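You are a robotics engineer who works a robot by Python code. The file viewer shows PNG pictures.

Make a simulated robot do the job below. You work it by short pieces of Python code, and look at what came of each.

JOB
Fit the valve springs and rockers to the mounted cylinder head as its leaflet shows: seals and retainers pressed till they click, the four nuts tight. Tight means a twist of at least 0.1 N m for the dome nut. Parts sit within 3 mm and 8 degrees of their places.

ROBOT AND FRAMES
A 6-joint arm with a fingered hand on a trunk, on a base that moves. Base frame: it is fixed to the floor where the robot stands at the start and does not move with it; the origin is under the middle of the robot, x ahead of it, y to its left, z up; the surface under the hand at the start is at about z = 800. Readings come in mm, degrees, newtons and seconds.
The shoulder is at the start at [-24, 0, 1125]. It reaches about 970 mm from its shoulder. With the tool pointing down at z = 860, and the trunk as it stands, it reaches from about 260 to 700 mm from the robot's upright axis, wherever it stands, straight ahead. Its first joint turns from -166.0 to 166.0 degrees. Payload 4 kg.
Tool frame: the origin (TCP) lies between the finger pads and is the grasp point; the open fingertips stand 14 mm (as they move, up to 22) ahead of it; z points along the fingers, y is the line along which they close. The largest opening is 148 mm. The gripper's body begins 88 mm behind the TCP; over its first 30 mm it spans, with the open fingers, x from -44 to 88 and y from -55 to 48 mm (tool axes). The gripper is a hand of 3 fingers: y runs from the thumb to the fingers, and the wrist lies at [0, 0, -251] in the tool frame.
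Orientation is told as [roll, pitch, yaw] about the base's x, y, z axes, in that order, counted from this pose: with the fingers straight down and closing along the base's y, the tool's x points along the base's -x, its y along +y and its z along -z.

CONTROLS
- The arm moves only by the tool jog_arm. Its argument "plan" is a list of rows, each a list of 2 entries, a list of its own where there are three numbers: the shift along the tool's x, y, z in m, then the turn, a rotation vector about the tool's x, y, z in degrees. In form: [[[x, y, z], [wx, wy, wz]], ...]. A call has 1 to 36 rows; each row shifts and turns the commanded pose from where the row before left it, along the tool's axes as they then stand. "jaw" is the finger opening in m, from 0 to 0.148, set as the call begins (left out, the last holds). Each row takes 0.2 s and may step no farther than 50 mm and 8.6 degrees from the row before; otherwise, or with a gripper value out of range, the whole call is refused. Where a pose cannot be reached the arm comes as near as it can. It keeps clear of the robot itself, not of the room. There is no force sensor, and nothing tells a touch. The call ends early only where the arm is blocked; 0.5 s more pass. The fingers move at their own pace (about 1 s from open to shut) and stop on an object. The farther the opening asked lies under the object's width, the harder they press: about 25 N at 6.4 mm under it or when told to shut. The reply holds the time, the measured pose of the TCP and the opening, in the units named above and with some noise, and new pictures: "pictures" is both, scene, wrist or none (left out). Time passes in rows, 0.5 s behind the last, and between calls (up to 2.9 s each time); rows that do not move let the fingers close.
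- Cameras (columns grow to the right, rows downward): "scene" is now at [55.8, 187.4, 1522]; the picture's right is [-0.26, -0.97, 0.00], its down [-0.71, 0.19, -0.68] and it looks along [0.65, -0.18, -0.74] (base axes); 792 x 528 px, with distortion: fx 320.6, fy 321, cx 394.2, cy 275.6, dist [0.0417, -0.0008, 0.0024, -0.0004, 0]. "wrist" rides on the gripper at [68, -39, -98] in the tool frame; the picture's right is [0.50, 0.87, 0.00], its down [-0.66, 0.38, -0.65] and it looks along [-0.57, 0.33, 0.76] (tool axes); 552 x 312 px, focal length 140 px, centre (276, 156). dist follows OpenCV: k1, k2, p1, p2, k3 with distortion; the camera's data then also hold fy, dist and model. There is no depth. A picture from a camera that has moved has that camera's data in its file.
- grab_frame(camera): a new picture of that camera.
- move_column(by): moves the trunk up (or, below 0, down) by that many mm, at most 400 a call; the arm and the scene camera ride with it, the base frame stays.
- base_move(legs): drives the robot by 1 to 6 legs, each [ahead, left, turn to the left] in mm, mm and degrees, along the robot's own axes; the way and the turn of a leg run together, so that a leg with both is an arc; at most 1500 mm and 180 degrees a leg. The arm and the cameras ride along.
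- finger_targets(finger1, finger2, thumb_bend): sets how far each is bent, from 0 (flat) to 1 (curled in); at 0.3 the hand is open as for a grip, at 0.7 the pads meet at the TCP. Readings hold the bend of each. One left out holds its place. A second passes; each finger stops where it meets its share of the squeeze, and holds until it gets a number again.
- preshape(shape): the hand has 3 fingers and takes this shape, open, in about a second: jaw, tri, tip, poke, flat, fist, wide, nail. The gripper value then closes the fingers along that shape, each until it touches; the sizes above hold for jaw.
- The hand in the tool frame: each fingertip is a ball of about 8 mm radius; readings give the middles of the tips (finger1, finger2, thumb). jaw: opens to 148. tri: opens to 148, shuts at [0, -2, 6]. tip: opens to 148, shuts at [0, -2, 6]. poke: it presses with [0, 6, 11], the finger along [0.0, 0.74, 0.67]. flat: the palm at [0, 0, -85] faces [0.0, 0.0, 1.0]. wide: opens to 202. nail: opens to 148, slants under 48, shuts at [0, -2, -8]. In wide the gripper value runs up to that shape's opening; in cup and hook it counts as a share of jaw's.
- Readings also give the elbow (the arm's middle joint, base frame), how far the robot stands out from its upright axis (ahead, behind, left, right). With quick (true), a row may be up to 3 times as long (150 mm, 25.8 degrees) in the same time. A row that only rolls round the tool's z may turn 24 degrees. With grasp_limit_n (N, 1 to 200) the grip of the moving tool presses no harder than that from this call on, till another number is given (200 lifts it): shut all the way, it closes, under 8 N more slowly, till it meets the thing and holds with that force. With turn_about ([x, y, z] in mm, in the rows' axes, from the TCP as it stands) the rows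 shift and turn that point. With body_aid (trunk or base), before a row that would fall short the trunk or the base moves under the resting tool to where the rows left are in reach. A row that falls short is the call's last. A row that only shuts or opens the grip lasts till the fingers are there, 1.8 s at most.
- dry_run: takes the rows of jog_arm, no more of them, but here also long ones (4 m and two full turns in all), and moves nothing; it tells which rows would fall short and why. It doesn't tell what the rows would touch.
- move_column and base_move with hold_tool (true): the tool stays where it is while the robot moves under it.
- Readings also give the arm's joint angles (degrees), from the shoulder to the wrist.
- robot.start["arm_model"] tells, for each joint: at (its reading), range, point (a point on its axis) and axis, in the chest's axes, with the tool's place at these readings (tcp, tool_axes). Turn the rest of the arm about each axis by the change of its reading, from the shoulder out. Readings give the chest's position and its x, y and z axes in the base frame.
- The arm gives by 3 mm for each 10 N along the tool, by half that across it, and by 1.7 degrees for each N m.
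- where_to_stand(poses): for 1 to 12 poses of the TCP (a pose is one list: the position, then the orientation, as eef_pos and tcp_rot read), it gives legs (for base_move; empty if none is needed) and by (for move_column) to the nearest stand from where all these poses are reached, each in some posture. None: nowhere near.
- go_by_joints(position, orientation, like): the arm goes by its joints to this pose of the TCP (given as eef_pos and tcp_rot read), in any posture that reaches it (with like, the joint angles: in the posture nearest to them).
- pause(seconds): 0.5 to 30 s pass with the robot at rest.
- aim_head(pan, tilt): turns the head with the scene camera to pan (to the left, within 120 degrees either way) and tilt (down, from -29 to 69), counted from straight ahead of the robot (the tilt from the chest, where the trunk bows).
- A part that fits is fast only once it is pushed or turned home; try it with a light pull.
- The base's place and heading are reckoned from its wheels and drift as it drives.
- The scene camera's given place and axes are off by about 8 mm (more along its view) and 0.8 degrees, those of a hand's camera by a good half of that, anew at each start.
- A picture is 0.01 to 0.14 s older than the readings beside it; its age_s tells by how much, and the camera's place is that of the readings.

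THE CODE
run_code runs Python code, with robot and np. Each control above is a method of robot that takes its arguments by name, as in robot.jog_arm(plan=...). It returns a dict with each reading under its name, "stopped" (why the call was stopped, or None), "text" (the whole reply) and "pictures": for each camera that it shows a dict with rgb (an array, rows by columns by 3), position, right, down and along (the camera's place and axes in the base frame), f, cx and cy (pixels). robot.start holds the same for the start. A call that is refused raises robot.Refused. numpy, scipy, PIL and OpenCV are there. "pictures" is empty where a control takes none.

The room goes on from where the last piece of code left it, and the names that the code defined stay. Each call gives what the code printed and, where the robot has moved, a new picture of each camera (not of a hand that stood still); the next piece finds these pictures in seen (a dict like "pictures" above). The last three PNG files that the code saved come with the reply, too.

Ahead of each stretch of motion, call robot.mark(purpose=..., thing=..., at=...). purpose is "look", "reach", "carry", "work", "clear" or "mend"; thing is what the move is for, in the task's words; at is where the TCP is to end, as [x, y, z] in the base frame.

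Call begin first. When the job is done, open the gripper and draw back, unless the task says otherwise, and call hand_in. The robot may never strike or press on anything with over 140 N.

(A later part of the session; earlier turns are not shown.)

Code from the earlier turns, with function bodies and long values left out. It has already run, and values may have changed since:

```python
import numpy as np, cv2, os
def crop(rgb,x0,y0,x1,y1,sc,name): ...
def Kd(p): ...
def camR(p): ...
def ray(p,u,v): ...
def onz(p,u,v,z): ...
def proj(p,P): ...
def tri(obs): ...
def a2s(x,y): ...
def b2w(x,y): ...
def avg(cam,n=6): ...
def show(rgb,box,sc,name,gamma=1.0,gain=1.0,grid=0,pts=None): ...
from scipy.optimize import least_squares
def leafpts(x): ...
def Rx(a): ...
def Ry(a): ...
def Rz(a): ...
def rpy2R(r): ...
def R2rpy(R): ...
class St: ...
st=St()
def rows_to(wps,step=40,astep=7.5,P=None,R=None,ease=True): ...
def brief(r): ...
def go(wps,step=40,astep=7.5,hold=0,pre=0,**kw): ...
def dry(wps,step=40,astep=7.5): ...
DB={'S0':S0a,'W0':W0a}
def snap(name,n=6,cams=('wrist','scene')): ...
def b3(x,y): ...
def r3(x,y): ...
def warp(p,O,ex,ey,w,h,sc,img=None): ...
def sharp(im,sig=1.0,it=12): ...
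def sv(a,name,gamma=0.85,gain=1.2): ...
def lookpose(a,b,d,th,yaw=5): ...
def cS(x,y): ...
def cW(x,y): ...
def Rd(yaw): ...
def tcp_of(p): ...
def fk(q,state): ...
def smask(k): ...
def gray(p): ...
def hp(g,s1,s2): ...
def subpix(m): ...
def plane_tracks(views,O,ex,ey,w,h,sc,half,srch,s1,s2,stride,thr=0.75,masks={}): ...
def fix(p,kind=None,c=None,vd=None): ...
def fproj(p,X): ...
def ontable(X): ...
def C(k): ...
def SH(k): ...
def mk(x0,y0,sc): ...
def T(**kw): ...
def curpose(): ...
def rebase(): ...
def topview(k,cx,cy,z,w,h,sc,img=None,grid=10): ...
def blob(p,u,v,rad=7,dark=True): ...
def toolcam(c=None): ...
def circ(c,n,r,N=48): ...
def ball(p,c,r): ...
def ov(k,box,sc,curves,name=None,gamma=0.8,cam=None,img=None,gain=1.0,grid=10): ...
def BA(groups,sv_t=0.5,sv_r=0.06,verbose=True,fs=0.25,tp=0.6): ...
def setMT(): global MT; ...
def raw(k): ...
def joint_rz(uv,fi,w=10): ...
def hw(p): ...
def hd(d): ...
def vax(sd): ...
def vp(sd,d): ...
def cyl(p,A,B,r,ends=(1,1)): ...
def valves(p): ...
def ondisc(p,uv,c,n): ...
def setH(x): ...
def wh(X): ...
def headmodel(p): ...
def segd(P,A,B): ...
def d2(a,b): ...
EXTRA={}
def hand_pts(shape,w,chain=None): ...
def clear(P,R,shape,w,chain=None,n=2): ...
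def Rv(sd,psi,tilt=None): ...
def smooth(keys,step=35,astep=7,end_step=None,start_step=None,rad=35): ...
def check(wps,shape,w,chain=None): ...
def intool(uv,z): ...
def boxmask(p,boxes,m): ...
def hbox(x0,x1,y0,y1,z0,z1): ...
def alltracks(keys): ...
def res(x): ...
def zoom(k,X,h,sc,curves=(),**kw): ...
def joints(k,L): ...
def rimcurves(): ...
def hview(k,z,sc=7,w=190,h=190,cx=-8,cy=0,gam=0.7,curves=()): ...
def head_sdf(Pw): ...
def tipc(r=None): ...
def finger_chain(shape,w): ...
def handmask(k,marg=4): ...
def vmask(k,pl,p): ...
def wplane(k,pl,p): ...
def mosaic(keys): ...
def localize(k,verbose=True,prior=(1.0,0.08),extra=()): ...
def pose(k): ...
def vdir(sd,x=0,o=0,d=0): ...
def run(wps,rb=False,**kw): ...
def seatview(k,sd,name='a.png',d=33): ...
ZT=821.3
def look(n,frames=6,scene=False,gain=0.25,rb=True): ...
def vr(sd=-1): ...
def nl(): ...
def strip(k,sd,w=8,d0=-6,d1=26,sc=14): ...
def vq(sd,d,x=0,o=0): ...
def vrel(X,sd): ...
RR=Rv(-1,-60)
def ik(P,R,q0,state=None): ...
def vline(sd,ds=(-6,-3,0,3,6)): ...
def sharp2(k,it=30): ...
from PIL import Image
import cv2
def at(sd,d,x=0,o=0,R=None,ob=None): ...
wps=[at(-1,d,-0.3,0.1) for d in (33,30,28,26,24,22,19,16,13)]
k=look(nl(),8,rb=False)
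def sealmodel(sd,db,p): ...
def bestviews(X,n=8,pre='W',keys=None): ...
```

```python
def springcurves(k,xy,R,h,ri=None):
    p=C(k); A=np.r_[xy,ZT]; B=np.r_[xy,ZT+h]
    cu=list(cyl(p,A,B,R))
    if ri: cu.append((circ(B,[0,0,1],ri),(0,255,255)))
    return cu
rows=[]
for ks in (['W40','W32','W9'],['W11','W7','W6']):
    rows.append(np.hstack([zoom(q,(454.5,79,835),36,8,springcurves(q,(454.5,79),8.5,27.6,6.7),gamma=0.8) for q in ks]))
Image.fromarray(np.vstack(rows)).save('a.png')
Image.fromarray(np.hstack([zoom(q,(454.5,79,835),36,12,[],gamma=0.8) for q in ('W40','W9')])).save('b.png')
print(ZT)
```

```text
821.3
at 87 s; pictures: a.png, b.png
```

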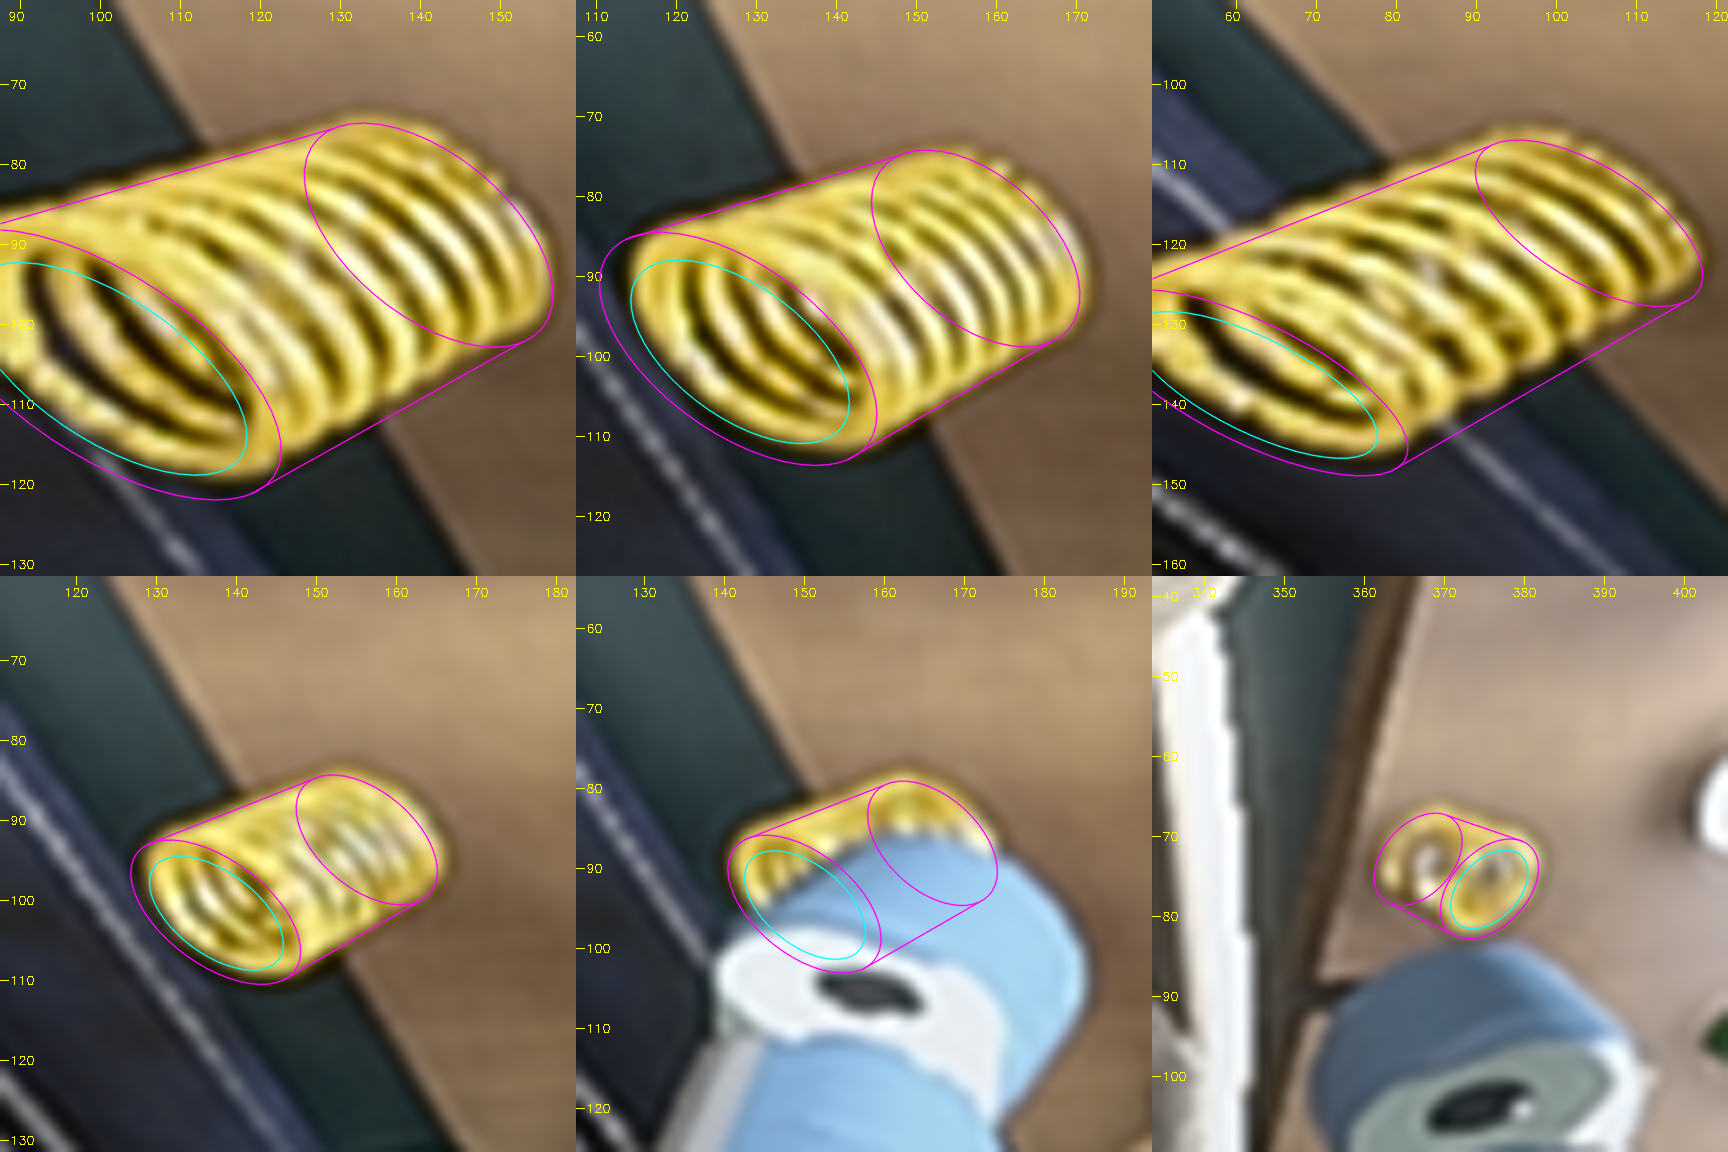

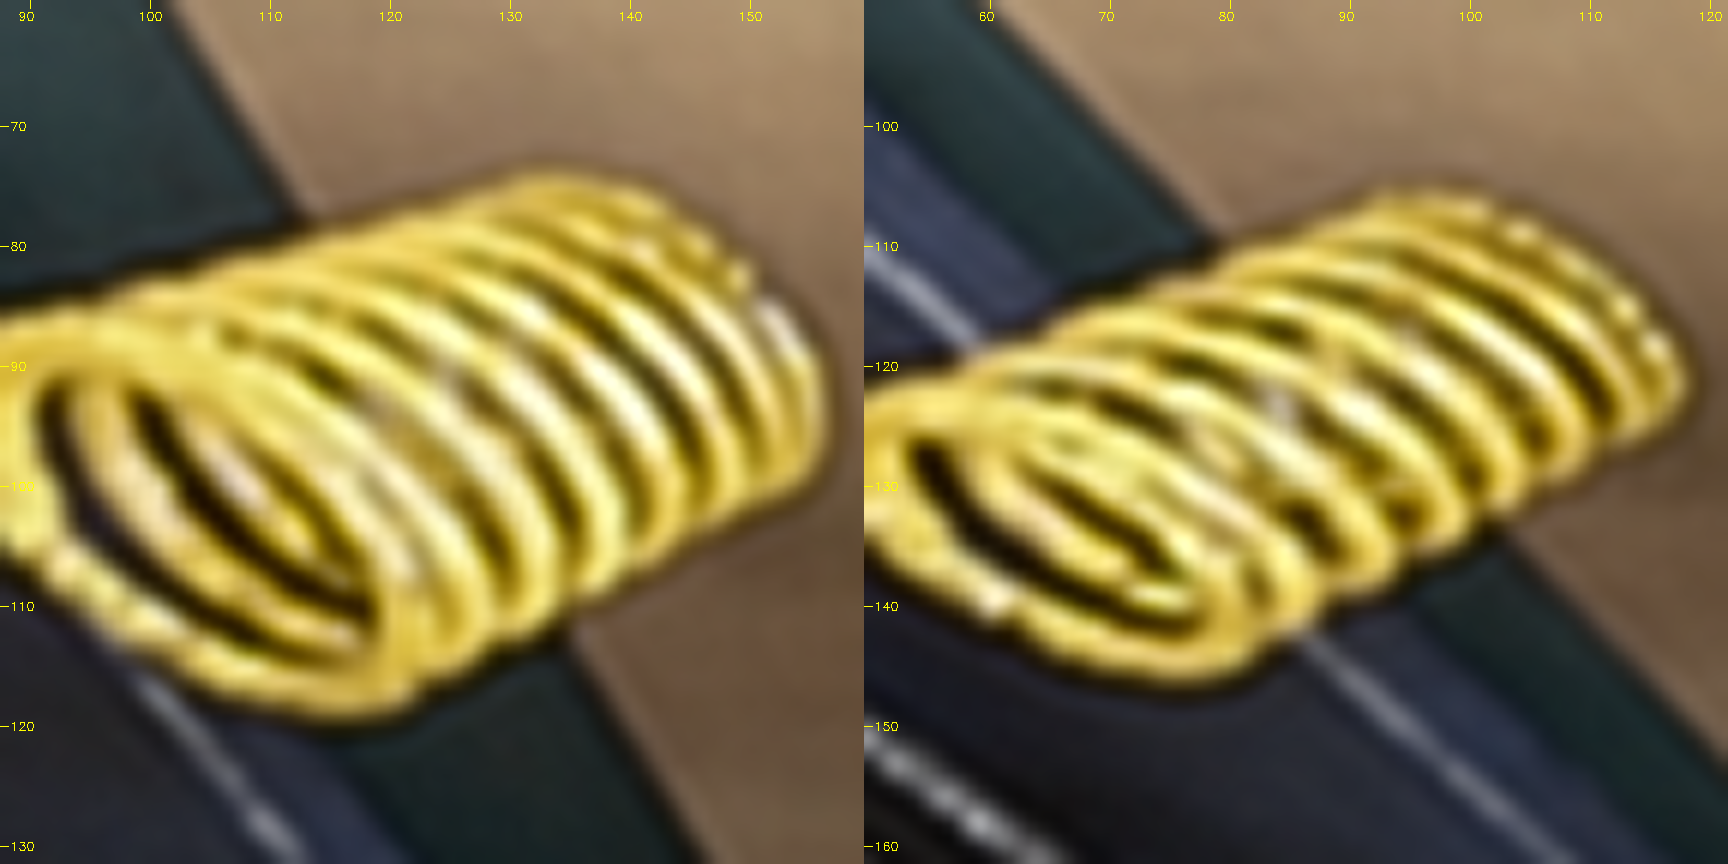

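```python
from scipy.spatial import ConvexHull
from scipy import ndimage as ndi
def colmask(k,col):
    im=DB[k]['f32']/255.; R_,G_,B_=im[...,0],im[...,1],im[...,2]
    if col=='y': return (np.minimum(R_,G_)-B_)
    if col=='b': return (B_-R_)
    if col=='g': return G_-np.maximum(R_,B_)
def sil(k,col,X,thr,win=60,up=4):
    u,v=fproj(C(k),X)[0]; m=colmask(k,col); h,w=m.shape
    x0,x1,y0,y1=max(int(u-win),0),min(int(u+win),w),max(int(v-win),0),min(int(v+win),h)
    a=cv2.resize(m[y0:y1,x0:x1].astype(np.float32),None,fx=up,fy=up,interpolation=cv2.INTER_CUBIC)>thr
    a=ndi.binary_closing(a,iterations=up*2); L,n=ndi.label(a); 
    dt,(iy,ix)=ndi.distance_transform_edt(L==0,return_indices=True); cy,cx=int((v-y0+.5)*up),int((u-x0+.5)*up); l=L[iy[cy,cx],ix[cy,cx]]
    ys,xs=np.nonzero(L==l); pts=np.c_[(xs+.5)/up-.5+x0,(ys+.5)/up-.5+y0]; return pts[ConvexHull(pts).vertices]
ANG=np.linspace(0,2*np.pi,24,endpoint=False); DIRS=np.c_[np.cos(ANG),np.sin(ANG)]
def supp(p): return (p@DIRS.T).max(0)
def cylsil(p,A,B,R): 
    n=(B-A)/np.linalg.norm(B-A); return fproj(p,np.vstack([circ(A,n,R),circ(B,n,R)]))
def fitspring(ks,col,xy,R,h,thr,fixRH=False):
    S={k:supp(sil(k,col,np.r_[xy,ZT+h/2],thr)) for k in ks}
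    def f(v): 
        R_,h_=(R,h) if fixRH else v[2:4]
        return np.concatenate([supp(cylsil(C(k),np.r_[v[:2],ZT],np.r_[v[:2],ZT+h_],R_))+v[4]-S[k] for k in ks]+[[v[4]*3,(v[2]-R)*.01,(v[3]-h)*.01]])
    o=least_squares(f,np.r_[xy,R,h,0],loss='soft_l1',f_scale=0.5); print(o.x,'res',[round(float(np.abs(o.fun[i*24:i*24+24]).mean()),2) for i in range(len(ks))]); return o.x
m=colmask('W40','y'); print(m[60:125:3,125].round(2))
fitspring(['W40','W39','W32','W34','W38','W9','W11'],'y',(454.5,79),8.5,27.6,0.2)
m=colmask('W40','b'); print(m[26,340:420:4].round(2))
print(bestviews((408,204,836),30))
Image.fromarray(np.hstack([zoom(q,(408,204,840),55,6,springcurves(q,(408,204),12,30.7),gamma=0.8) for q in ('W32','W9','W11')])).save('b.png')
```

```text
[ 0.13  0.12  0.12  0.1   0.1   0.15  0.4   0.48  0.42  0.33  0.28  0.25  0.29  0.35  0.28  0.33  0.42  0.47  0.41  0.09 -0.02 -0.03]
[453.43  79.89   7.96  26.57   0.63] res [0.25, 0.92, 0.75, 0.54, 0.21, 0.43, 0.47]
[0.28 0.45 0.35 0.3  0.26 0.33 0.29 0.42 0.6  0.47 0.39 0.22 0.13 0.18 0.08 0.1  0.13 0.13 0.31 0.1 ]
[(60, 'W40', 376, 26), (62, 'W39', 372, 28), (68, 'W9', 267, 51), (69, 'W10', 266, 53), (74, 'W32', 354, 33), (74, 'W36', 356, 35), (75, 'W33', 356, 35), (75, 'W34', 355, 35), (75, 'W35', 355, 35), (81, 'W38', 347, 35), (90, 'W8', 268, 49), (93, 'W31', 345, 30), (109, 'W41', 331, 29), (115, 'W11', 270, 44), (126, 'W37', 324, 35), (126, 'W7', 273, 41), (193, 'W6', 477, 35), (433, 'W0', 301, 122)]
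at 87 s; pictures: b.png
```

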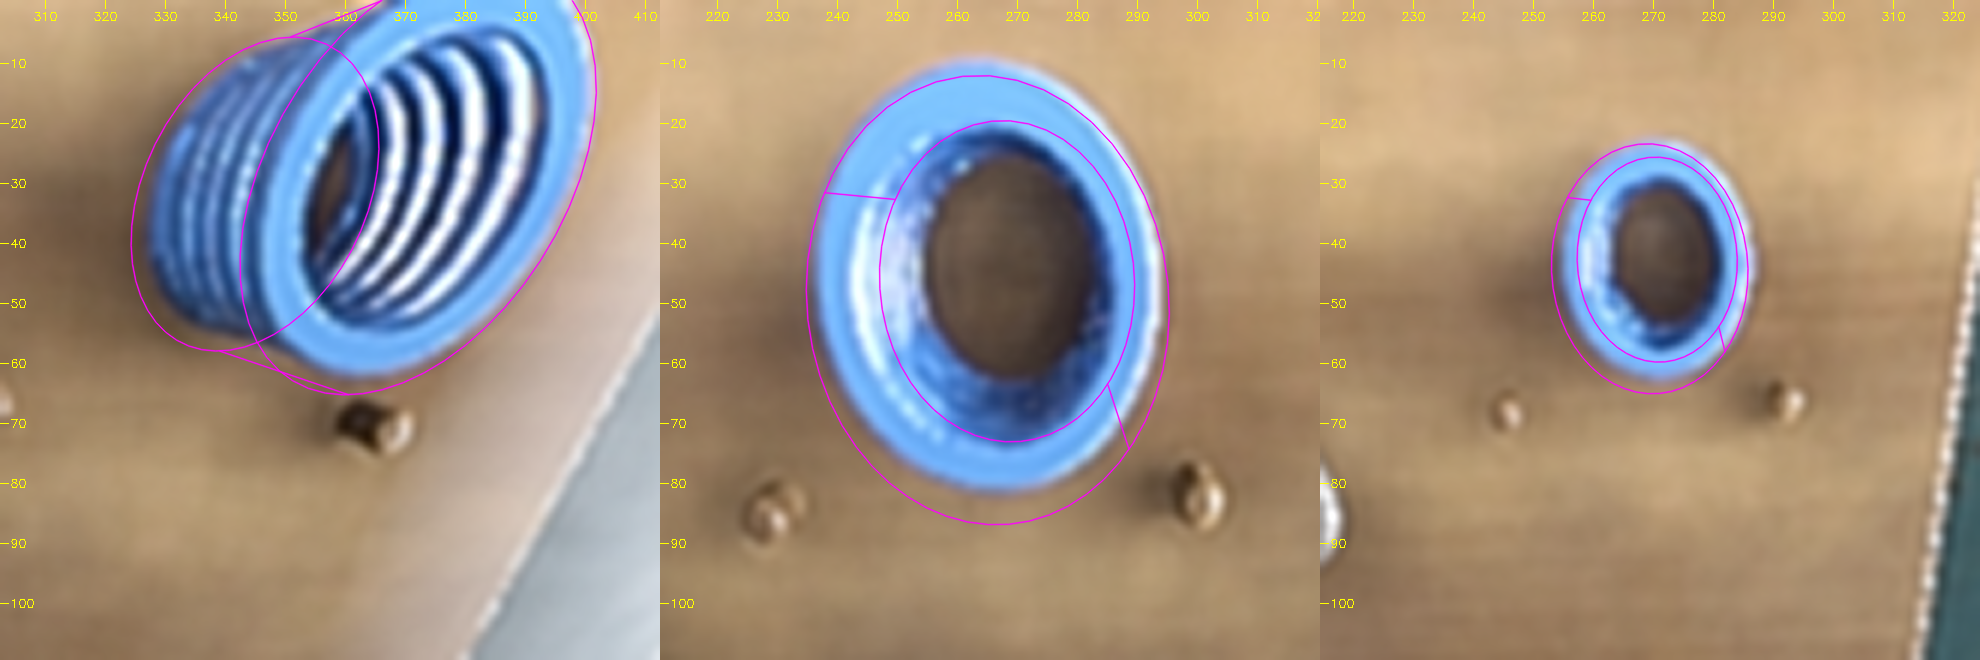

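```python
for shape in ('nail','tip'):
    for w in (16,22,23,29,34):
        ch=finger_chain(shape,w); zt=ch[-1][1]
        for dball in (8,11):
            P=vq(-1,dball)-RR@np.array([0,0,zt]); print(shape,w,np.round(ch[-1],1),dball,clear(P,RR,shape,w,n=3))
fitspring(['W9','W10','W8','W11','W7','W37'],'b',(408,204),12,30.7,0.05)
for i,(P,R,r_) in enumerate(st.log):
    if r_['shape']=='nail': print(i,r_['grip_width'],np.round(tipc(r_)[0],1),round(tipc(r_)[1],1),end=' | ')
```

```text
nail 16 [16.  -8.1] 8 [(2.5, 'cradle', 'f0l2'), (6.4, 'boss', 'f0l2'), (7.8, 'tower', 'f2l2')]
nail 16 [16.  -8.1] 11 [(2.1, 'cradle', 'f0l2'), (5.6, 'rim', 'f2l2'), (6.0, 'boss', 'f0l1')]
nail 22 [19.  -8.1] 8 [(2.7, 'cradle', 'f0l2'), (6.6, 'boss', 'f0l2'), (7.2, 'rim', 'f2l2')]
nail 22 [19.  -8.1] 11 [(2.4, 'cradle', 'f0l2'), (4.7, 'rim', 'f2l2'), (6.2, 'boss', 'f0l2')]
nail 23 [19.5 -8.1] 8 [(2.7, 'cradle', 'f0l2'), (6.6, 'boss', 'f0l2'), (7.1, 'rim', 'f2l2')]
nail 23 [19.5 -8.1] 11 [(2.4, 'cradle', 'f0l2'), (4.6, 'rim', 'f2l2'), (6.2, 'boss', 'f0l2')]
nail 29 [22.5 -8.1] 8 [(2.9, 'cradle', 'f0l2'), (6.2, 'rim', 'f2l2'), (6.8, 'boss', 'f0l2')]
nail 29 [22.5 -8.1] 11 [(2.5, 'cradle', 'f0l2'), (3.7, 'rim', 'f2l2'), (6.4, 'tower', 'f2l2')]
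nail 34 [25.  -8.1] 8 [(3.1, 'cradle', 'f0l2'), (5.5, 'rim', 'f2l2'), (6.9, 'boss', 'f0l2')]
nail 34 [25.  -8.1] 11 [(2.7, 'cradle', 'f0l2'), (3.0, 'rim', 'f2l2'), (6.3, 'tower', 'f2l2')]
tip 16 [16.   5.8] 8 [(3.3, 'cradle', 'f0l2'), (8.2, 'boss', 'f0l2'), (9.2, 'tower', 'f2l2')]
tip 16 [16.   5.8] 11 [(2.5, 'cradle', 'f0l2'), (7.4, 'boss', 'f0l2'), (8.3, 'tower', 'f2l2')]
tip 22 [19.   5.8] 8 [(2.9, 'cradle', 'f0l2'), (7.8, 'boss', 'f0l2'), (8.4, 'tower', 'f2l2')]
tip 22 [19.   5.8] 11 [(2.6, 'cradle', 'f0l2'), (7.2, 'boss', 'f0l2'), (7.5, 'tower', 'f2l2')]
tip 23 [19.5  5.8] 8 [(2.9, 'cradle', 'f0l2'), (7.7, 'boss', 'f0l2'), (8.3, 'tower', 'f2l2')]
tip 23 [19.5  5.8] 11 [(2.6, 'cradle', 'f0l2'), (7.2, 'boss', 'f0l2'), (7.4, 'tower', 'f2l2')]
tip 29 [22.5  5.8] 8 [(3.1, 'cradle', 'f0l2'), (7.5, 'boss', 'f0l2'), (7.6, 'tower', 'f2l2')]
tip 29 [22.5  5.8] 11 [(2.7, 'cradle', 'f0l2'), (6.7, 'tower', 'f2l2'), (6.8, 'rim', 'f2l2')]
tip 34 [25.   5.8] 8 [(3.1, 'cradle', 'f0l2'), (6.9, 'rim', 'f2l2'), (7.3, 'tower', 'f2l2')]
tip 34 [25.   5.8] 11 [(2.8, 'cradle', 'f0l2'), (5.4, 'rim', 'f2l2'), (6.3, 'tower', 'f2l2')]
[406.72 203.79  11.31  30.61   0.3 ] res [0.31, 1.42, 0.43, 0.95, 0.33, 0.29]
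7 59.9 [-0.6 -8.3 -3.2] 35.8 | 8 38.3 [ 0.1  0.1 -7.9] 26.7 | 9 21.6 [ 1.1 -1.5 -8. ] 18.2 | 10 21.3 [ 0.7 -2.1 -8.2] 17.6 | 11 21.6 [ 0.9 -1.9 -8.3] 17.8 | 12 21.6 [ 0.9 -1.9 -8.3] 17.8 | 13 21.7 [ 0.8 -1.8 -8.5] 17.8 | 14 29.7 [ 0.3  0.4 -8.3] 22.4 | 15 29.7 [ 0.3  0.4 -8.3] 22.4 | 34 28.5 [ 1.2 -2.9 -8.3] 21.6 | 35 22.9 [-0.2 -0.6 -8. ] 19.2 | 36 8.6 [ 1.4 -1.1 -8.9] 11.6 | 37 7.5 [ 1.3  0.2 -8.7] 10.8 | 38 7.5 [ 0.6 -1.3 -8.7] 10.9 | 39 7.8 [ 0.6 -1.3 -8.7] 10.9 | 40 7.8 [-0.3  0.2 -8.7] 11.1 | 41 11.3 [ 0.3  0.1 -9.6] 11.7 | 42 9.6 [ 0.3 -0.  -9.2] 11.7 | 43 8.4 [-0.  -0.1 -9. ] 11.1 | 44 7.5 [ 0.8 -0.6 -8.2] 11.2 | 45 8.5 [ 1.2 -0.6 -8.8] 11.2 | 46 8.6 [ 1.2 -0.6 -8.8] 11.2 | 47 6.3 [-0.2 -2.3 -9.4] 9.7 |
at 87 s; pictures: none, as the robot has not moved
```

```python
def tray_sdf(items):
    def f(Ph):
        Pw=hw(Ph); return np.min([d2(np.hypot(Pw[:,0]-x,Pw[:,1]-y)-r_,Pw[:,2]-zt) for x,y,r_,zt in items],0)
    return f
LT=dict(in2=(397,128,8.3,848.5),out1=(392.5,76.5,11.6,852),out2=(406.7,203.8,11.6,852),ret1=(440.8,138.1,12,830),ret2=(366,165,12,830),seatB=(494.5,114.6,13.5,826),seal2=(346,227,6,829),
        p1=(500.3,141.5,4.5,830),p2=(504,99,4.5,830),p3=(495,229,6,830),p4=(496,186,6,830),p5=(424,224,2,832),p6=(428,180,2,832))
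def setextra(skip=()):
    EXTRA['parts']=tray_sdf([v for k_,v in LT.items() if k_ not in skip])
print(EXTRA.keys()); setextra()
st.P=st.Pt.copy()
Rg=Rd(-55); S1=np.array([453.5,79.9])
keys=[(vq(-1,-22),RR),(np.array([492,-110,1010.]),None),(np.array([462,50,1005.]),None),(np.r_[S1,940],Rg),(np.r_[S1,866],Rg)]
wps=smooth(keys,step=40,astep=7,start_step=8,end_step=10,rad=45)
check(wps,'nail',27)
for w in wps: print(np.round(w[0]),clear(w[0],w[1],'nail',27,n=1))
print(clear(np.r_[S1,834.8],Rg,'nail',27,n=3))
```

```text
dict_keys([])
rows 13 min clear (8.4, 'cradle', 'f0l2') at row 0
[ 497. -122.  949.] [(8.4, 'cradle', 'f0l2')]
[ 497. -128.  963.] [(16.8, 'tower', 'f1l2')]
[ 495. -124.  987.] [(19.0, 'tower', 'f2l2')]
[ 490.  -97. 1009.] [(25.1, 'stud', 'f2l2')]
[ 483.  -60. 1008.] [(33.3, 'wall', 'f2l2')]
[ 476.  -23. 1007.] [(24.1, 'stud', 'f2l2')]
[ 469.   14. 1006.] [(32.9, 'stud', 'f2l2')]
[462.  49. 994.] [(49.7, 'tower', 'f2l1')]
[457.  69. 963.] [(55.4, 'rim', 'f1l1')]
[454.  78. 927.] [(41.1, 'rim', 'f1l1')]
[454.  80. 897.] [(33.4, 'rim', 'f1l1')]
[454.  80. 878.] [(30.2, 'rim', 'f1l0')]
[454.  80. 866.] [(28.2, 'parts', 'f2l2')]
[(11.4, 'parts', 'f2l1'), (30.2, 'rim', 'f1l0'), (52.2, 'tower', 'palm')]
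at 87 s; pictures: none, as the robot has not moved
```

```python
robot.mark(purpose='reach',thing='inner valve spring',at=[453.5,79.9,835])
r=run([(st.P.copy(),st.R.copy(),50)]+wps,jaw=0.026,grasp_limit_n=200)
print(tipc())
k=look(nl(),6,rb=False)
Image.fromarray(np.hstack([zoom(k,np.r_[S1,840],40,10,cu,gamma=0.8) for cu in ([],springcurves(k,S1,8.2,27))])).save('a.png')
```

```text
t 91.2 pos [455.4, 77.9, 868.0] rot [0.0, 0.0, -55.0] w 25.5 stop None | err [ 1.9 -2.   2. ] aerr [0. 0. 0.] | q [-9.2, 32.1, 0.0, 107.9, -2.2, 32.5, -23.9]
  tips [[18.3, 9.9, -8.0], [-18.7, 9.9, -8.3], [0.0, -21.2, -7.9]] [0.69, 0.68, 0.56]
(array([-0.2 , -0.15, -8.07]), np.float64(21.05271850625848))
  loc W52 [ 0.08 -0.37  1.44 -0.07  0.04  0.13] n {'table': 81} med 0.36 sd [0.28 0.19 0.23]
  true [453.31  78.77 868.65] true-cmd [-0.19 -1.13  2.65] [-0.04  0.11  0.1 ]
at 91 s; pictures: scene, wrist, a.png
```

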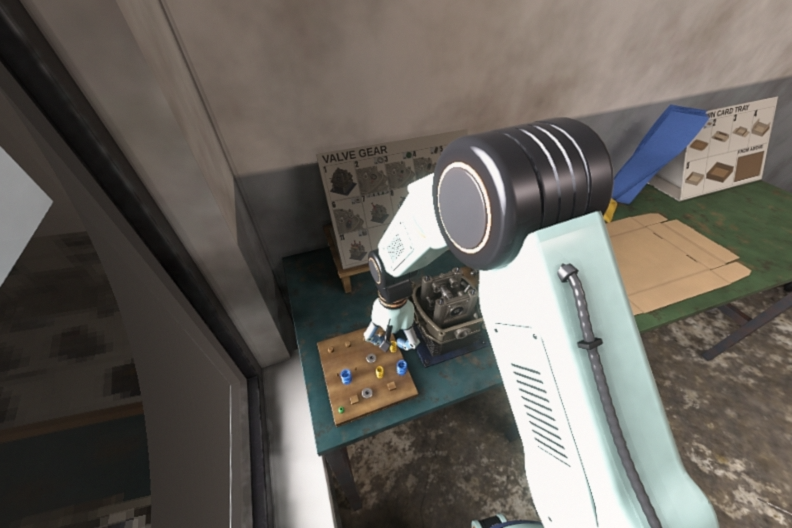

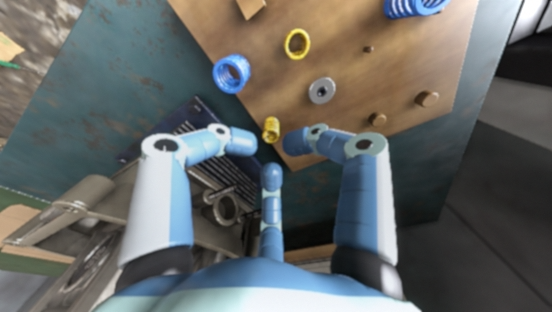

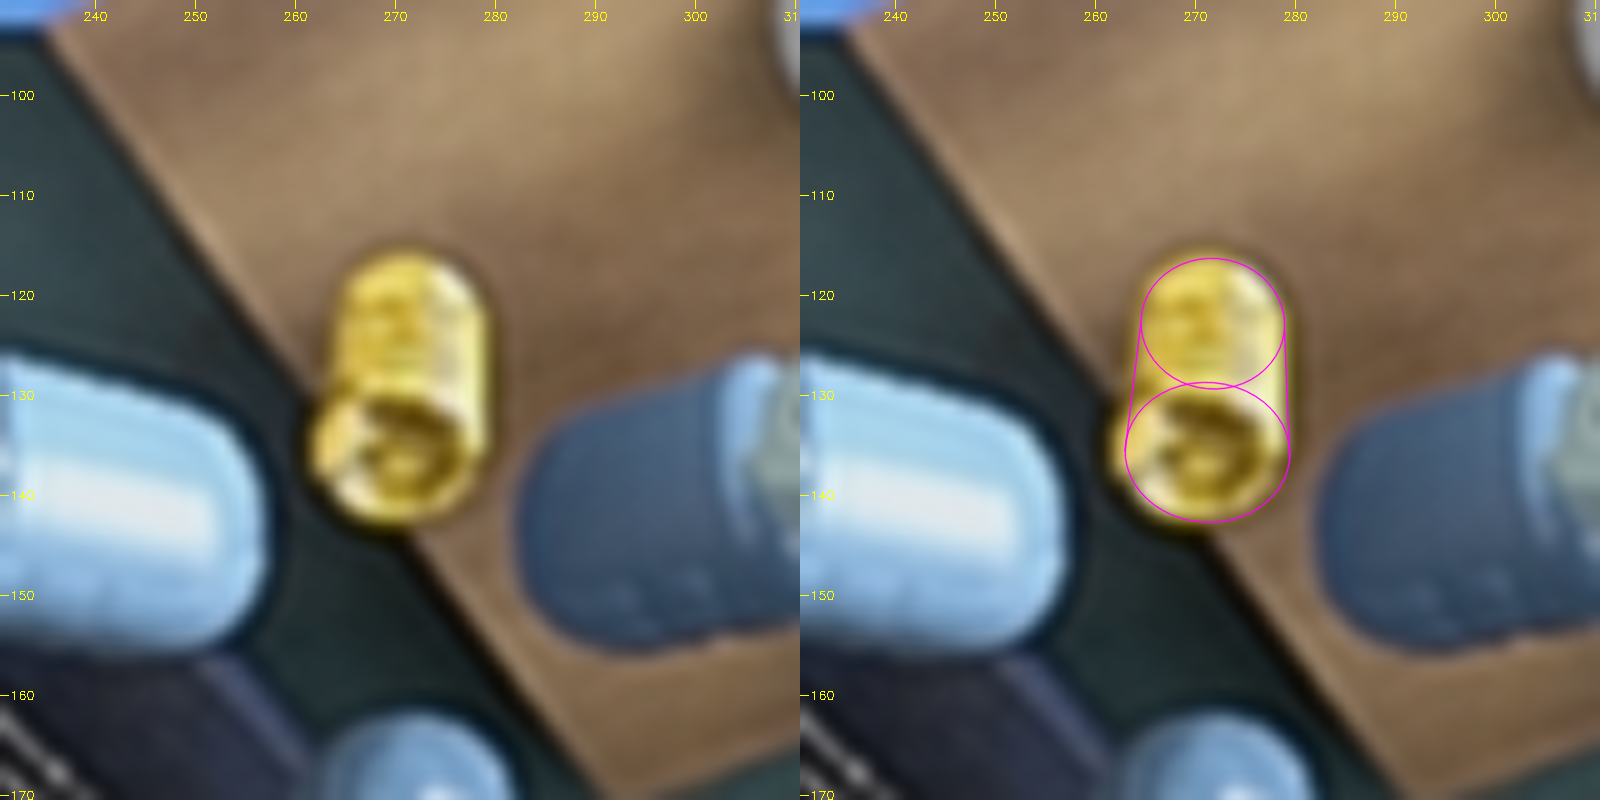

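```python
v=fitspring([k],'y',S1,8.2,27,0.2,fixRH=True); S1=v[:2]
v=fitspring([k],'y',(397,128),8.2,27,0.25,fixRH=True); LT['in2']=(v[0],v[1],8.3,848.5)
v=fitspring([k],'b',(392.5,76.5),11.4,30.6,0.2,fixRH=True); LT['out1']=(v[0],v[1],11.6,852)
st.P=st.Pt.copy()
G=np.r_[S1,834.8]-Rg@np.array([0.3,-0.6,0])
r=run([(np.r_[G[:2],z],Rg,50) for z in (858,848,840,G[2])])
k=look(nl(),6,rb=False); v=fitspring([k],'y',S1,8.2,27,0.2,fixRH=True)
print('spring in tool',st.Rt.T@(np.r_[S1,ZT]-st.Pt),tipc())
Image.fromarray(np.hstack([zoom(k,np.r_[S1,840],40,10,cu,gamma=0.8) for cu in ([],springcurves(k,S1,8.2,27))])).save('a.png')
```

```text
[452.69  79.44   8.2   27.     0.12] res [0.28]
[397.44 127.58   8.2   27.    -0.06] res [0.35]
[392.73  75.17  11.4   30.6    0.17] res [0.22]
t 92.4 pos [453.3, 79.8, 833.8] rot [0.0, -0.3, -54.9] w 26.4 stop None | err [-0.05  0.26 -1.  ] aerr [-0.25 -0.17  0.1 ] | q [-9.6, 36.2, 0.0, 107.8, -3.2, 28.5, -22.9]
  tips [[18.3, 9.9, -8.0], [-17.5, 9.6, -9.2], [0.0, -21.2, -7.9]] [0.69, 0.69, 0.56]
  loc W53 [-0.47  0.03  0.59 -0.14  0.09  0.1 ] n {'table': 77} med 0.4 sd [0.24 0.2  0.2 ]
  true [452.56  81.19 834.12] true-cmd [-0.79  1.65 -0.68] [-0.35  0.01  0.3 ]
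[453.07  78.93   8.2   27.    -0.71] res [0.45]
spring in tool [-1.44 -0.86 12.83] (array([ 0.49, -0.55, -8.37]), np.float64(20.653641547907423))
at 92 s; pictures: scene, wrist, a.png
```

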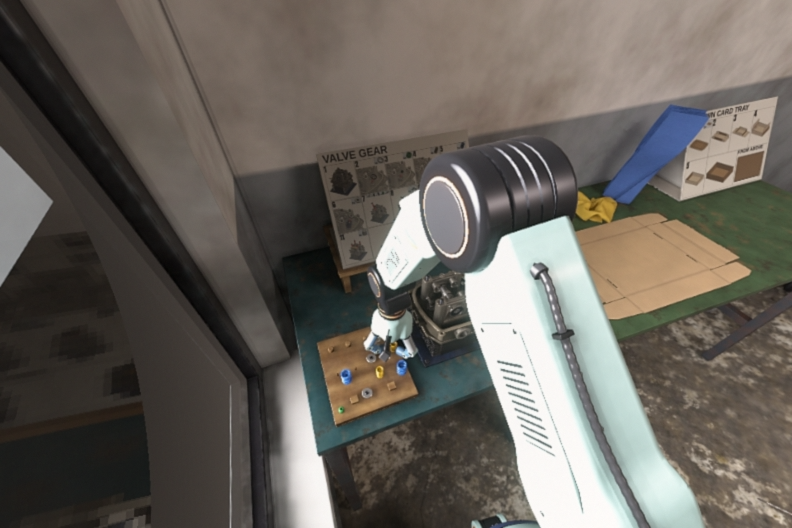

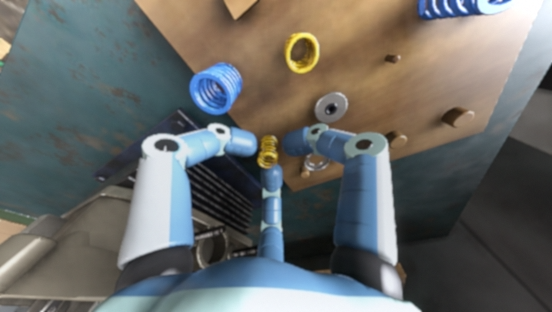

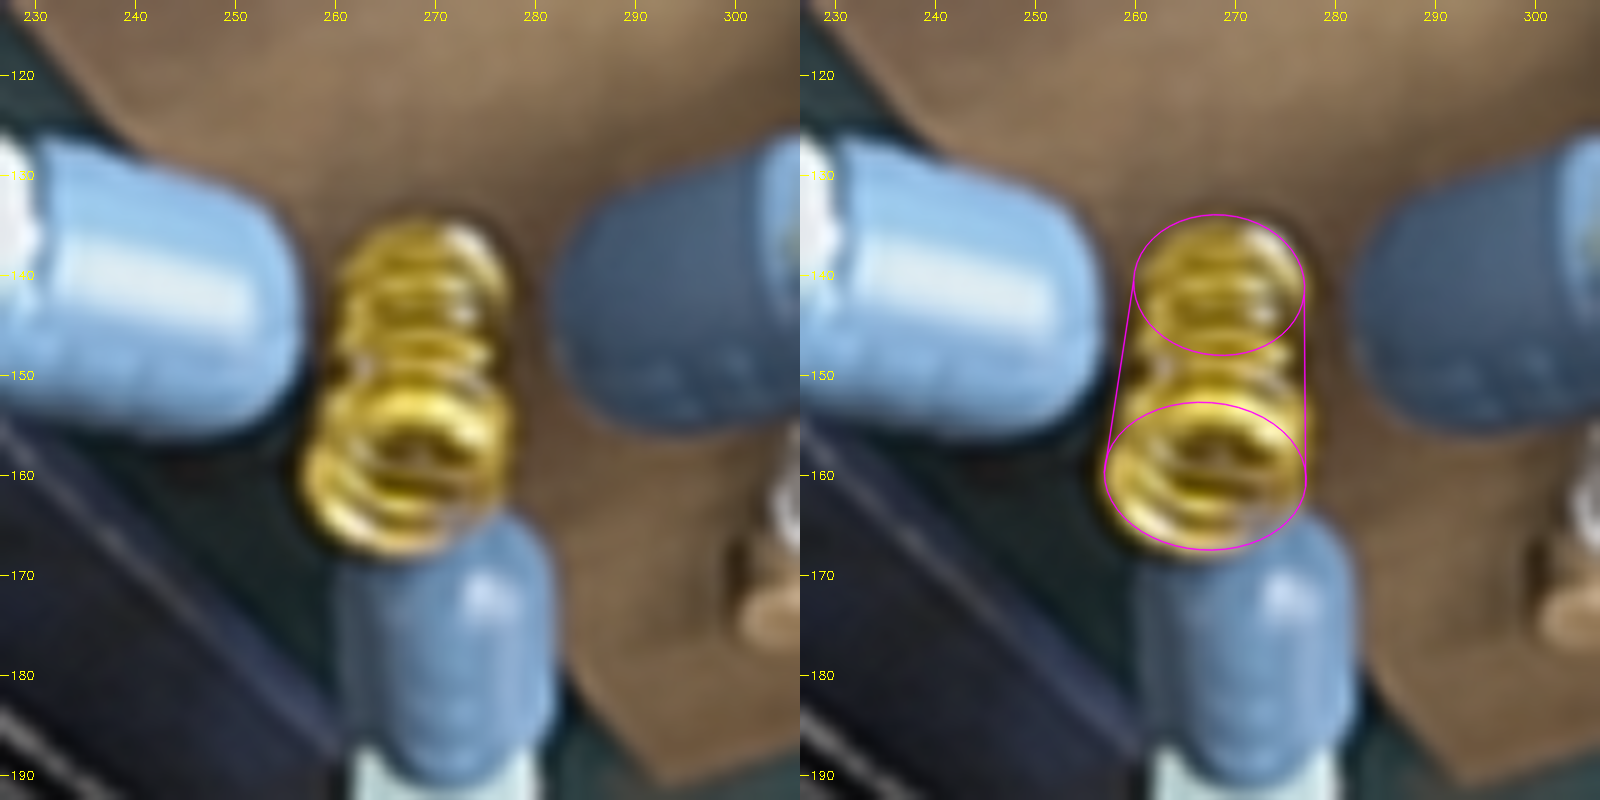

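```python
P1=st.P+Rg@np.array([-2.2,0,0])
r=run([(P1,Rg,50)],hold=4,jaw=0.0,grasp_limit_n=5)
k=look(nl(),6,rb=False)
print('spring in tool',st.Rt.T@(np.r_[S1,ZT]-st.Pt),tipc())
Image.fromarray(np.hstack([zoom(k,np.r_[S1,840],30,13,cu,gamma=0.8) for cu in ([],springcurves(k,S1,8.2,27))])).save('a.png')
```

```text
t 93.7 pos [454.7, 78.4, 834.2] rot [0.0, -0.2, -55.0] w 14.2 stop None | err [ 0.09  0.67 -0.6 ] aerr [-0.16 -0.11  0.  ] | q [-9.3, 36.3, 0.0, 107.5, -3.0, 28.6, -23.3]
  tips [[11.8, 7.4, -8.8], [-11.5, 6.9, -8.7], [-0.5, -15.7, -8.3]] [0.72, 0.72, 0.59]
  loc W54 [-0.7   0.25  0.5  -0.03  0.05  0.14] n {'table': 81} med 0.44 sd [0.24 0.19 0.18]
  true [454.53  79.47 834.7 ] true-cmd [-0.08  1.73 -0.1 ] [-0.25 -0.02  0.21]
spring in tool [ 1.09 -1.5  13.4 ] (array([ 0.33, -1.32, -8.6 ]), np.float64(14.405840735178664))
at 94 s; pictures: scene, wrist, a.png
```

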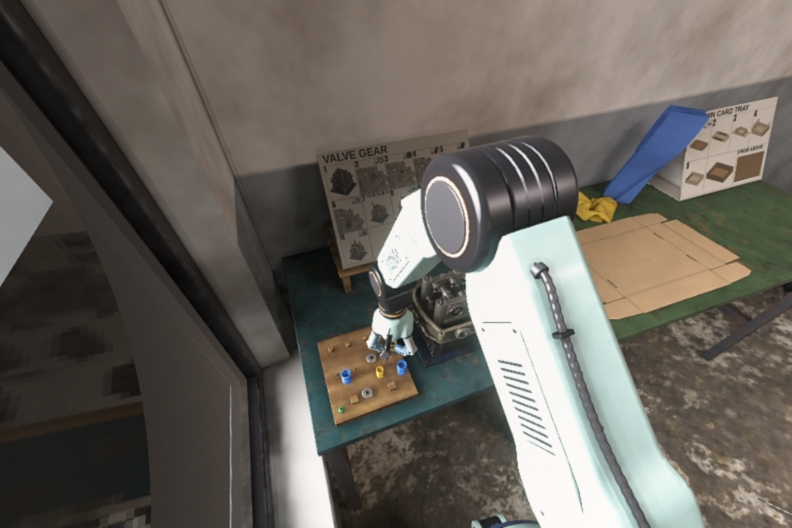

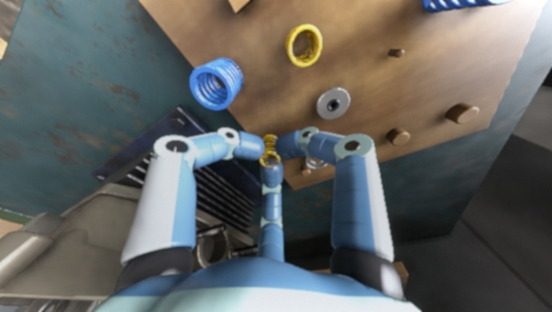

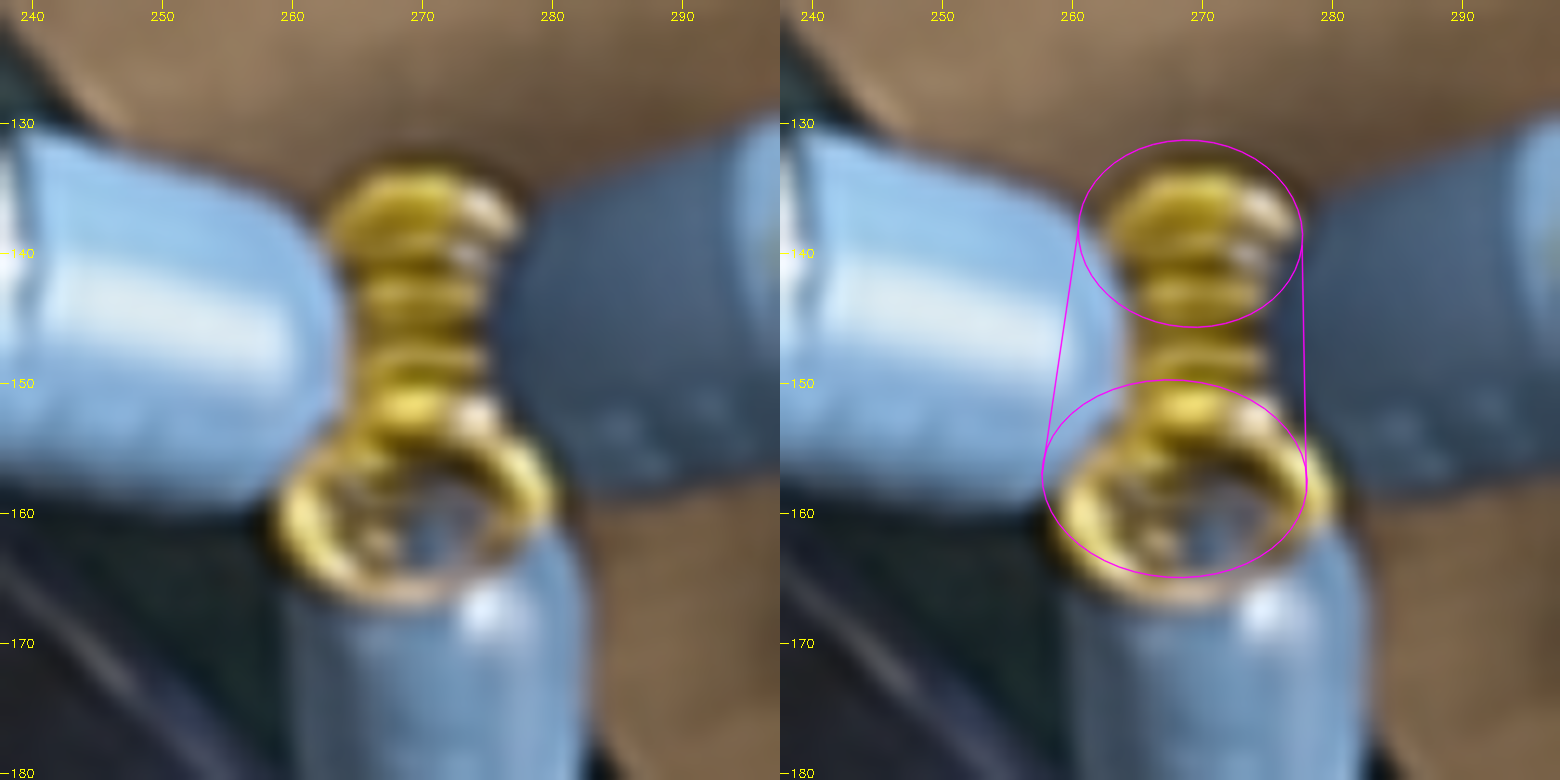

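```python
obj=np.array([0.3,-0.3,13.0])
robot.mark(purpose='carry',thing='inner valve spring',at=list(map(float,at(-1,33)[0])))
def carry_keys(P0,sd,dstop,R,zt=1022,ob=None):
    A=at(sd,dstop,0,0,R,ob)[0]; B=at(sd,dstop-24,0,0,R,ob)[0]
    return A,B
A,B=carry_keys(st.P,-1,-9,RR); print(A,B)
keys=[(np.r_[st.P[:2],900],Rg),(np.array([458,62,1018.]),None),(np.array([488,-105,1024.]),None),(B,RR),(A,RR)]
wps=smooth(keys,step=40,astep=7,start_step=8,end_step=7,rad=45)
check(wps,'nail',14)
def objclear(wps,ob,rad):
    c=[min((float(v.min()),k_) for k_,v in head_sdf(w[0]+circ(np.array(ob,float),[0,0,1],rad,16)@w[1].T).items()) for w in wps]; i=int(np.argmin([x[0] for x in c])); print('object clear',c[i],'row',i)
objclear(wps,obj,8.2)
r=run(wps)
k=look(nl(),8,rb=False); vr()
def held(k,ob,R_,h,ri=None,top=None):
    P,R=pose(k); A=P+R@np.array(ob,float); B=P+R@(np.array(ob,float)-[0,0,h] if top is None else np.array(top,float)); cu=list(cyl(C(k),A,B,R_))
    if ri: cu.append((circ(B,(B-A)/np.linalg.norm(B-A),ri),(0,255,255)))
    return cu
def stem(k,sd): return [(c,(255,255,0)) for c in cyl(C(k),vq(sd,0),vq(sd,20),2.65)]
Image.fromarray(np.hstack([ov(k,(245,110,295,175),14,cu,gamma=0.7) for cu in ([],held(k,obj,8.2,27,6.4)+stem(k,-1))])).save('a.png')
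```

```text
[ 497.4  -133.39  972.38] [ 498.24 -143.43  994.16]
rows 14 min clear (18.2, 'parts', 'f2l1') at row 0
object clear (21.25258727135789, 'tower') row 13
t 96.9 pos [499.0, -132.6, 969.2] rot [12.8, 21.5, -52.5] w 15.2 stop None | err [ 1.6   0.79 -3.18] aerr [0.04 0.28 0.3 ] | q [24.5, 36.1, 0.0, 83.8, 26.4, 68.6, -72.8]
  tips [[11.8, 7.4, -8.8], [-11.5, 6.9, -8.7], [-0.1, -15.4, -7.9]] [0.72, 0.72, 0.59]
  loc W55 [ 0.72  0.38  0.17 -0.03 -0.01  0.02] n {'rim': 1, 'table': 79, 'leaf': 47} med 0.16 sd [0.17 0.16 0.15]
  true [ 496.75 -130.57  968.51] true-cmd [-0.65  2.82 -3.86] [0.02 0.25 0.19]
  valve-rel: true [-0.48 -0.99 -4.29] cmd [ 0. -0. -9.] tipcentre [ 0.33 -1.12 -8.47] r 14.3
at 97 s; pictures: scene, wrist, a.png
```

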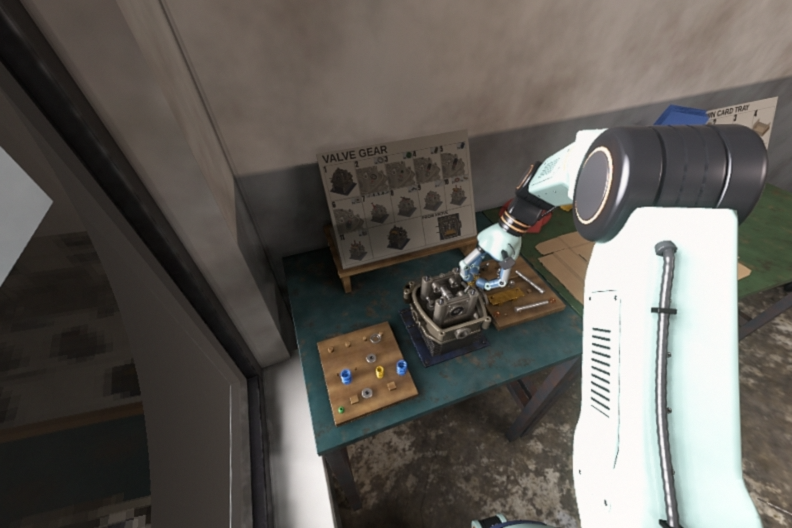

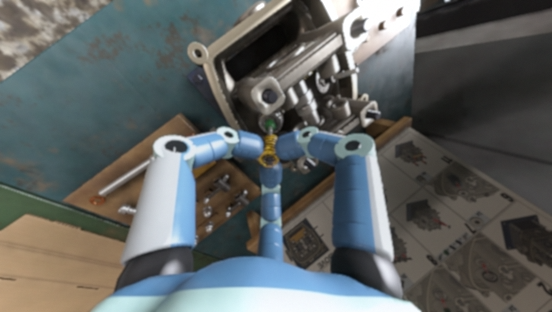

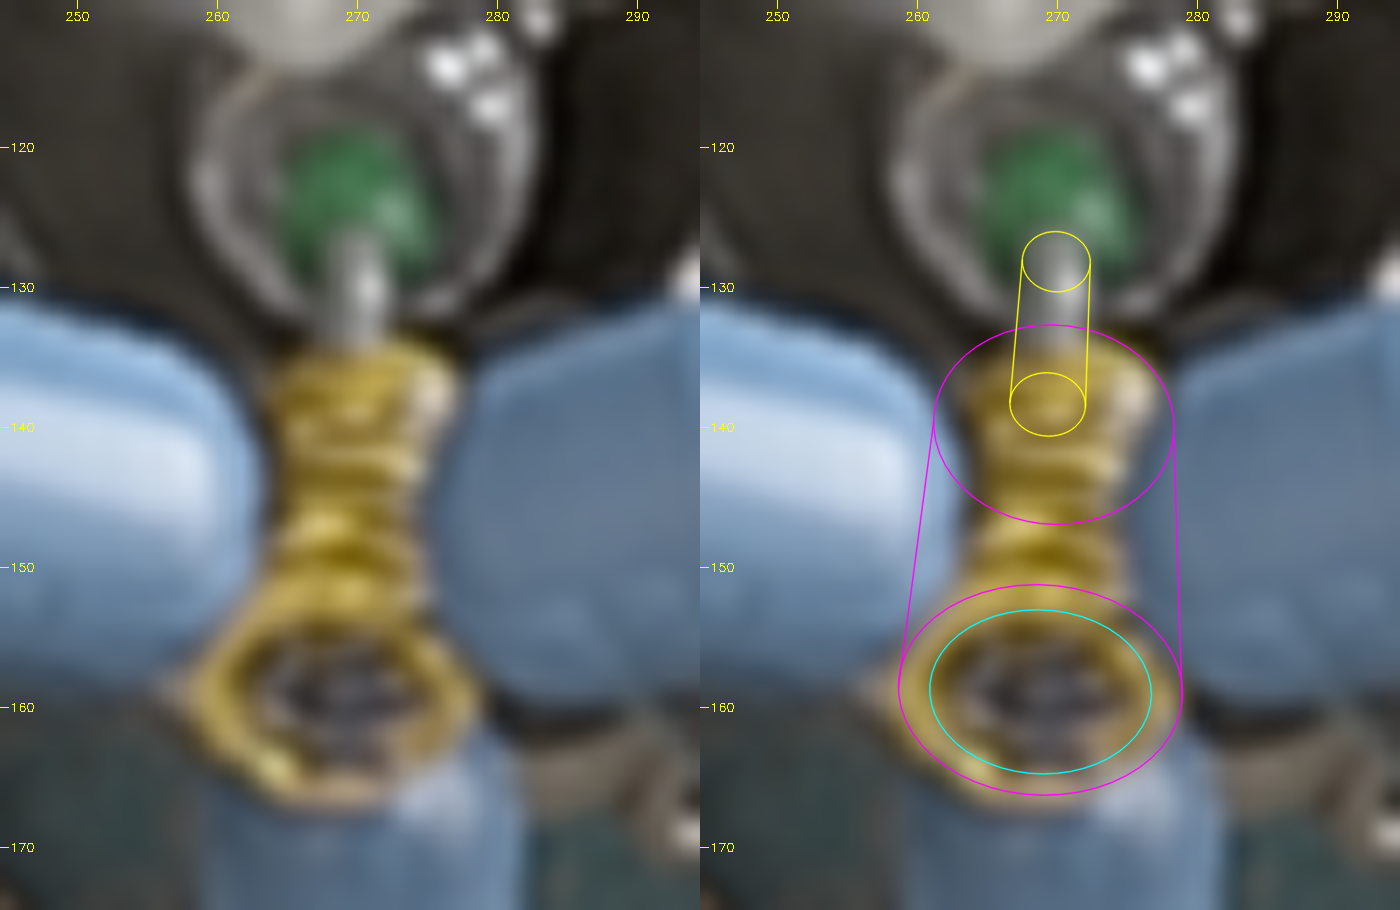

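```python
obj=np.array([0.25,0.5,12.4]); st.P=st.Pt.copy()
r=run([at(-1,d) for d in (1,7,13,18)])
k=look(nl(),8,rb=False); vr()
Image.fromarray(np.hstack([ov(k,(245,110,295,175),14,cu,gamma=0.7) for cu in ([],held(k,obj,8.2,27,6.4,top=(0.2,-0.8,-14.6))+stem(k,-1)+[(circ(vq(-1,28),vax(-1),6),(0,255,0))])])).save('a.png')
```

```text
t 98.2 pos [497.2, -124.7, 946.9] rot [12.8, 21.5, -52.8] w 15.2 stop None | err [ 1.47 -2.46 -0.27] aerr [ 0.04  0.28 -0.  ] | q [23.8, 37.5, 0.0, 85.2, 27.0, 65.8, -73.4]
  tips [[11.8, 7.4, -8.8], [-11.5, 6.9, -8.7], [-0.1, -15.4, -7.9]] [0.72, 0.72, 0.59]
  loc W56 [-1.03  0.88 -0.61  0.04  0.02  0.  ] n {'rim': 1, 'table': 58, 'leaf': 42} med 0.13 sd [0.17 0.16 0.15]
  true [ 496.63 -123.67  947.08] true-cmd [ 0.9  -1.43 -0.09] [-0.02  0.29  0.16]
  valve-rel: true [ 0.7   1.4  17.45] cmd [ 0. -0. 18.] tipcentre [ 0.33 -1.12 -8.47] r 14.3
at 98 s; pictures: scene, wrist, a.png
```

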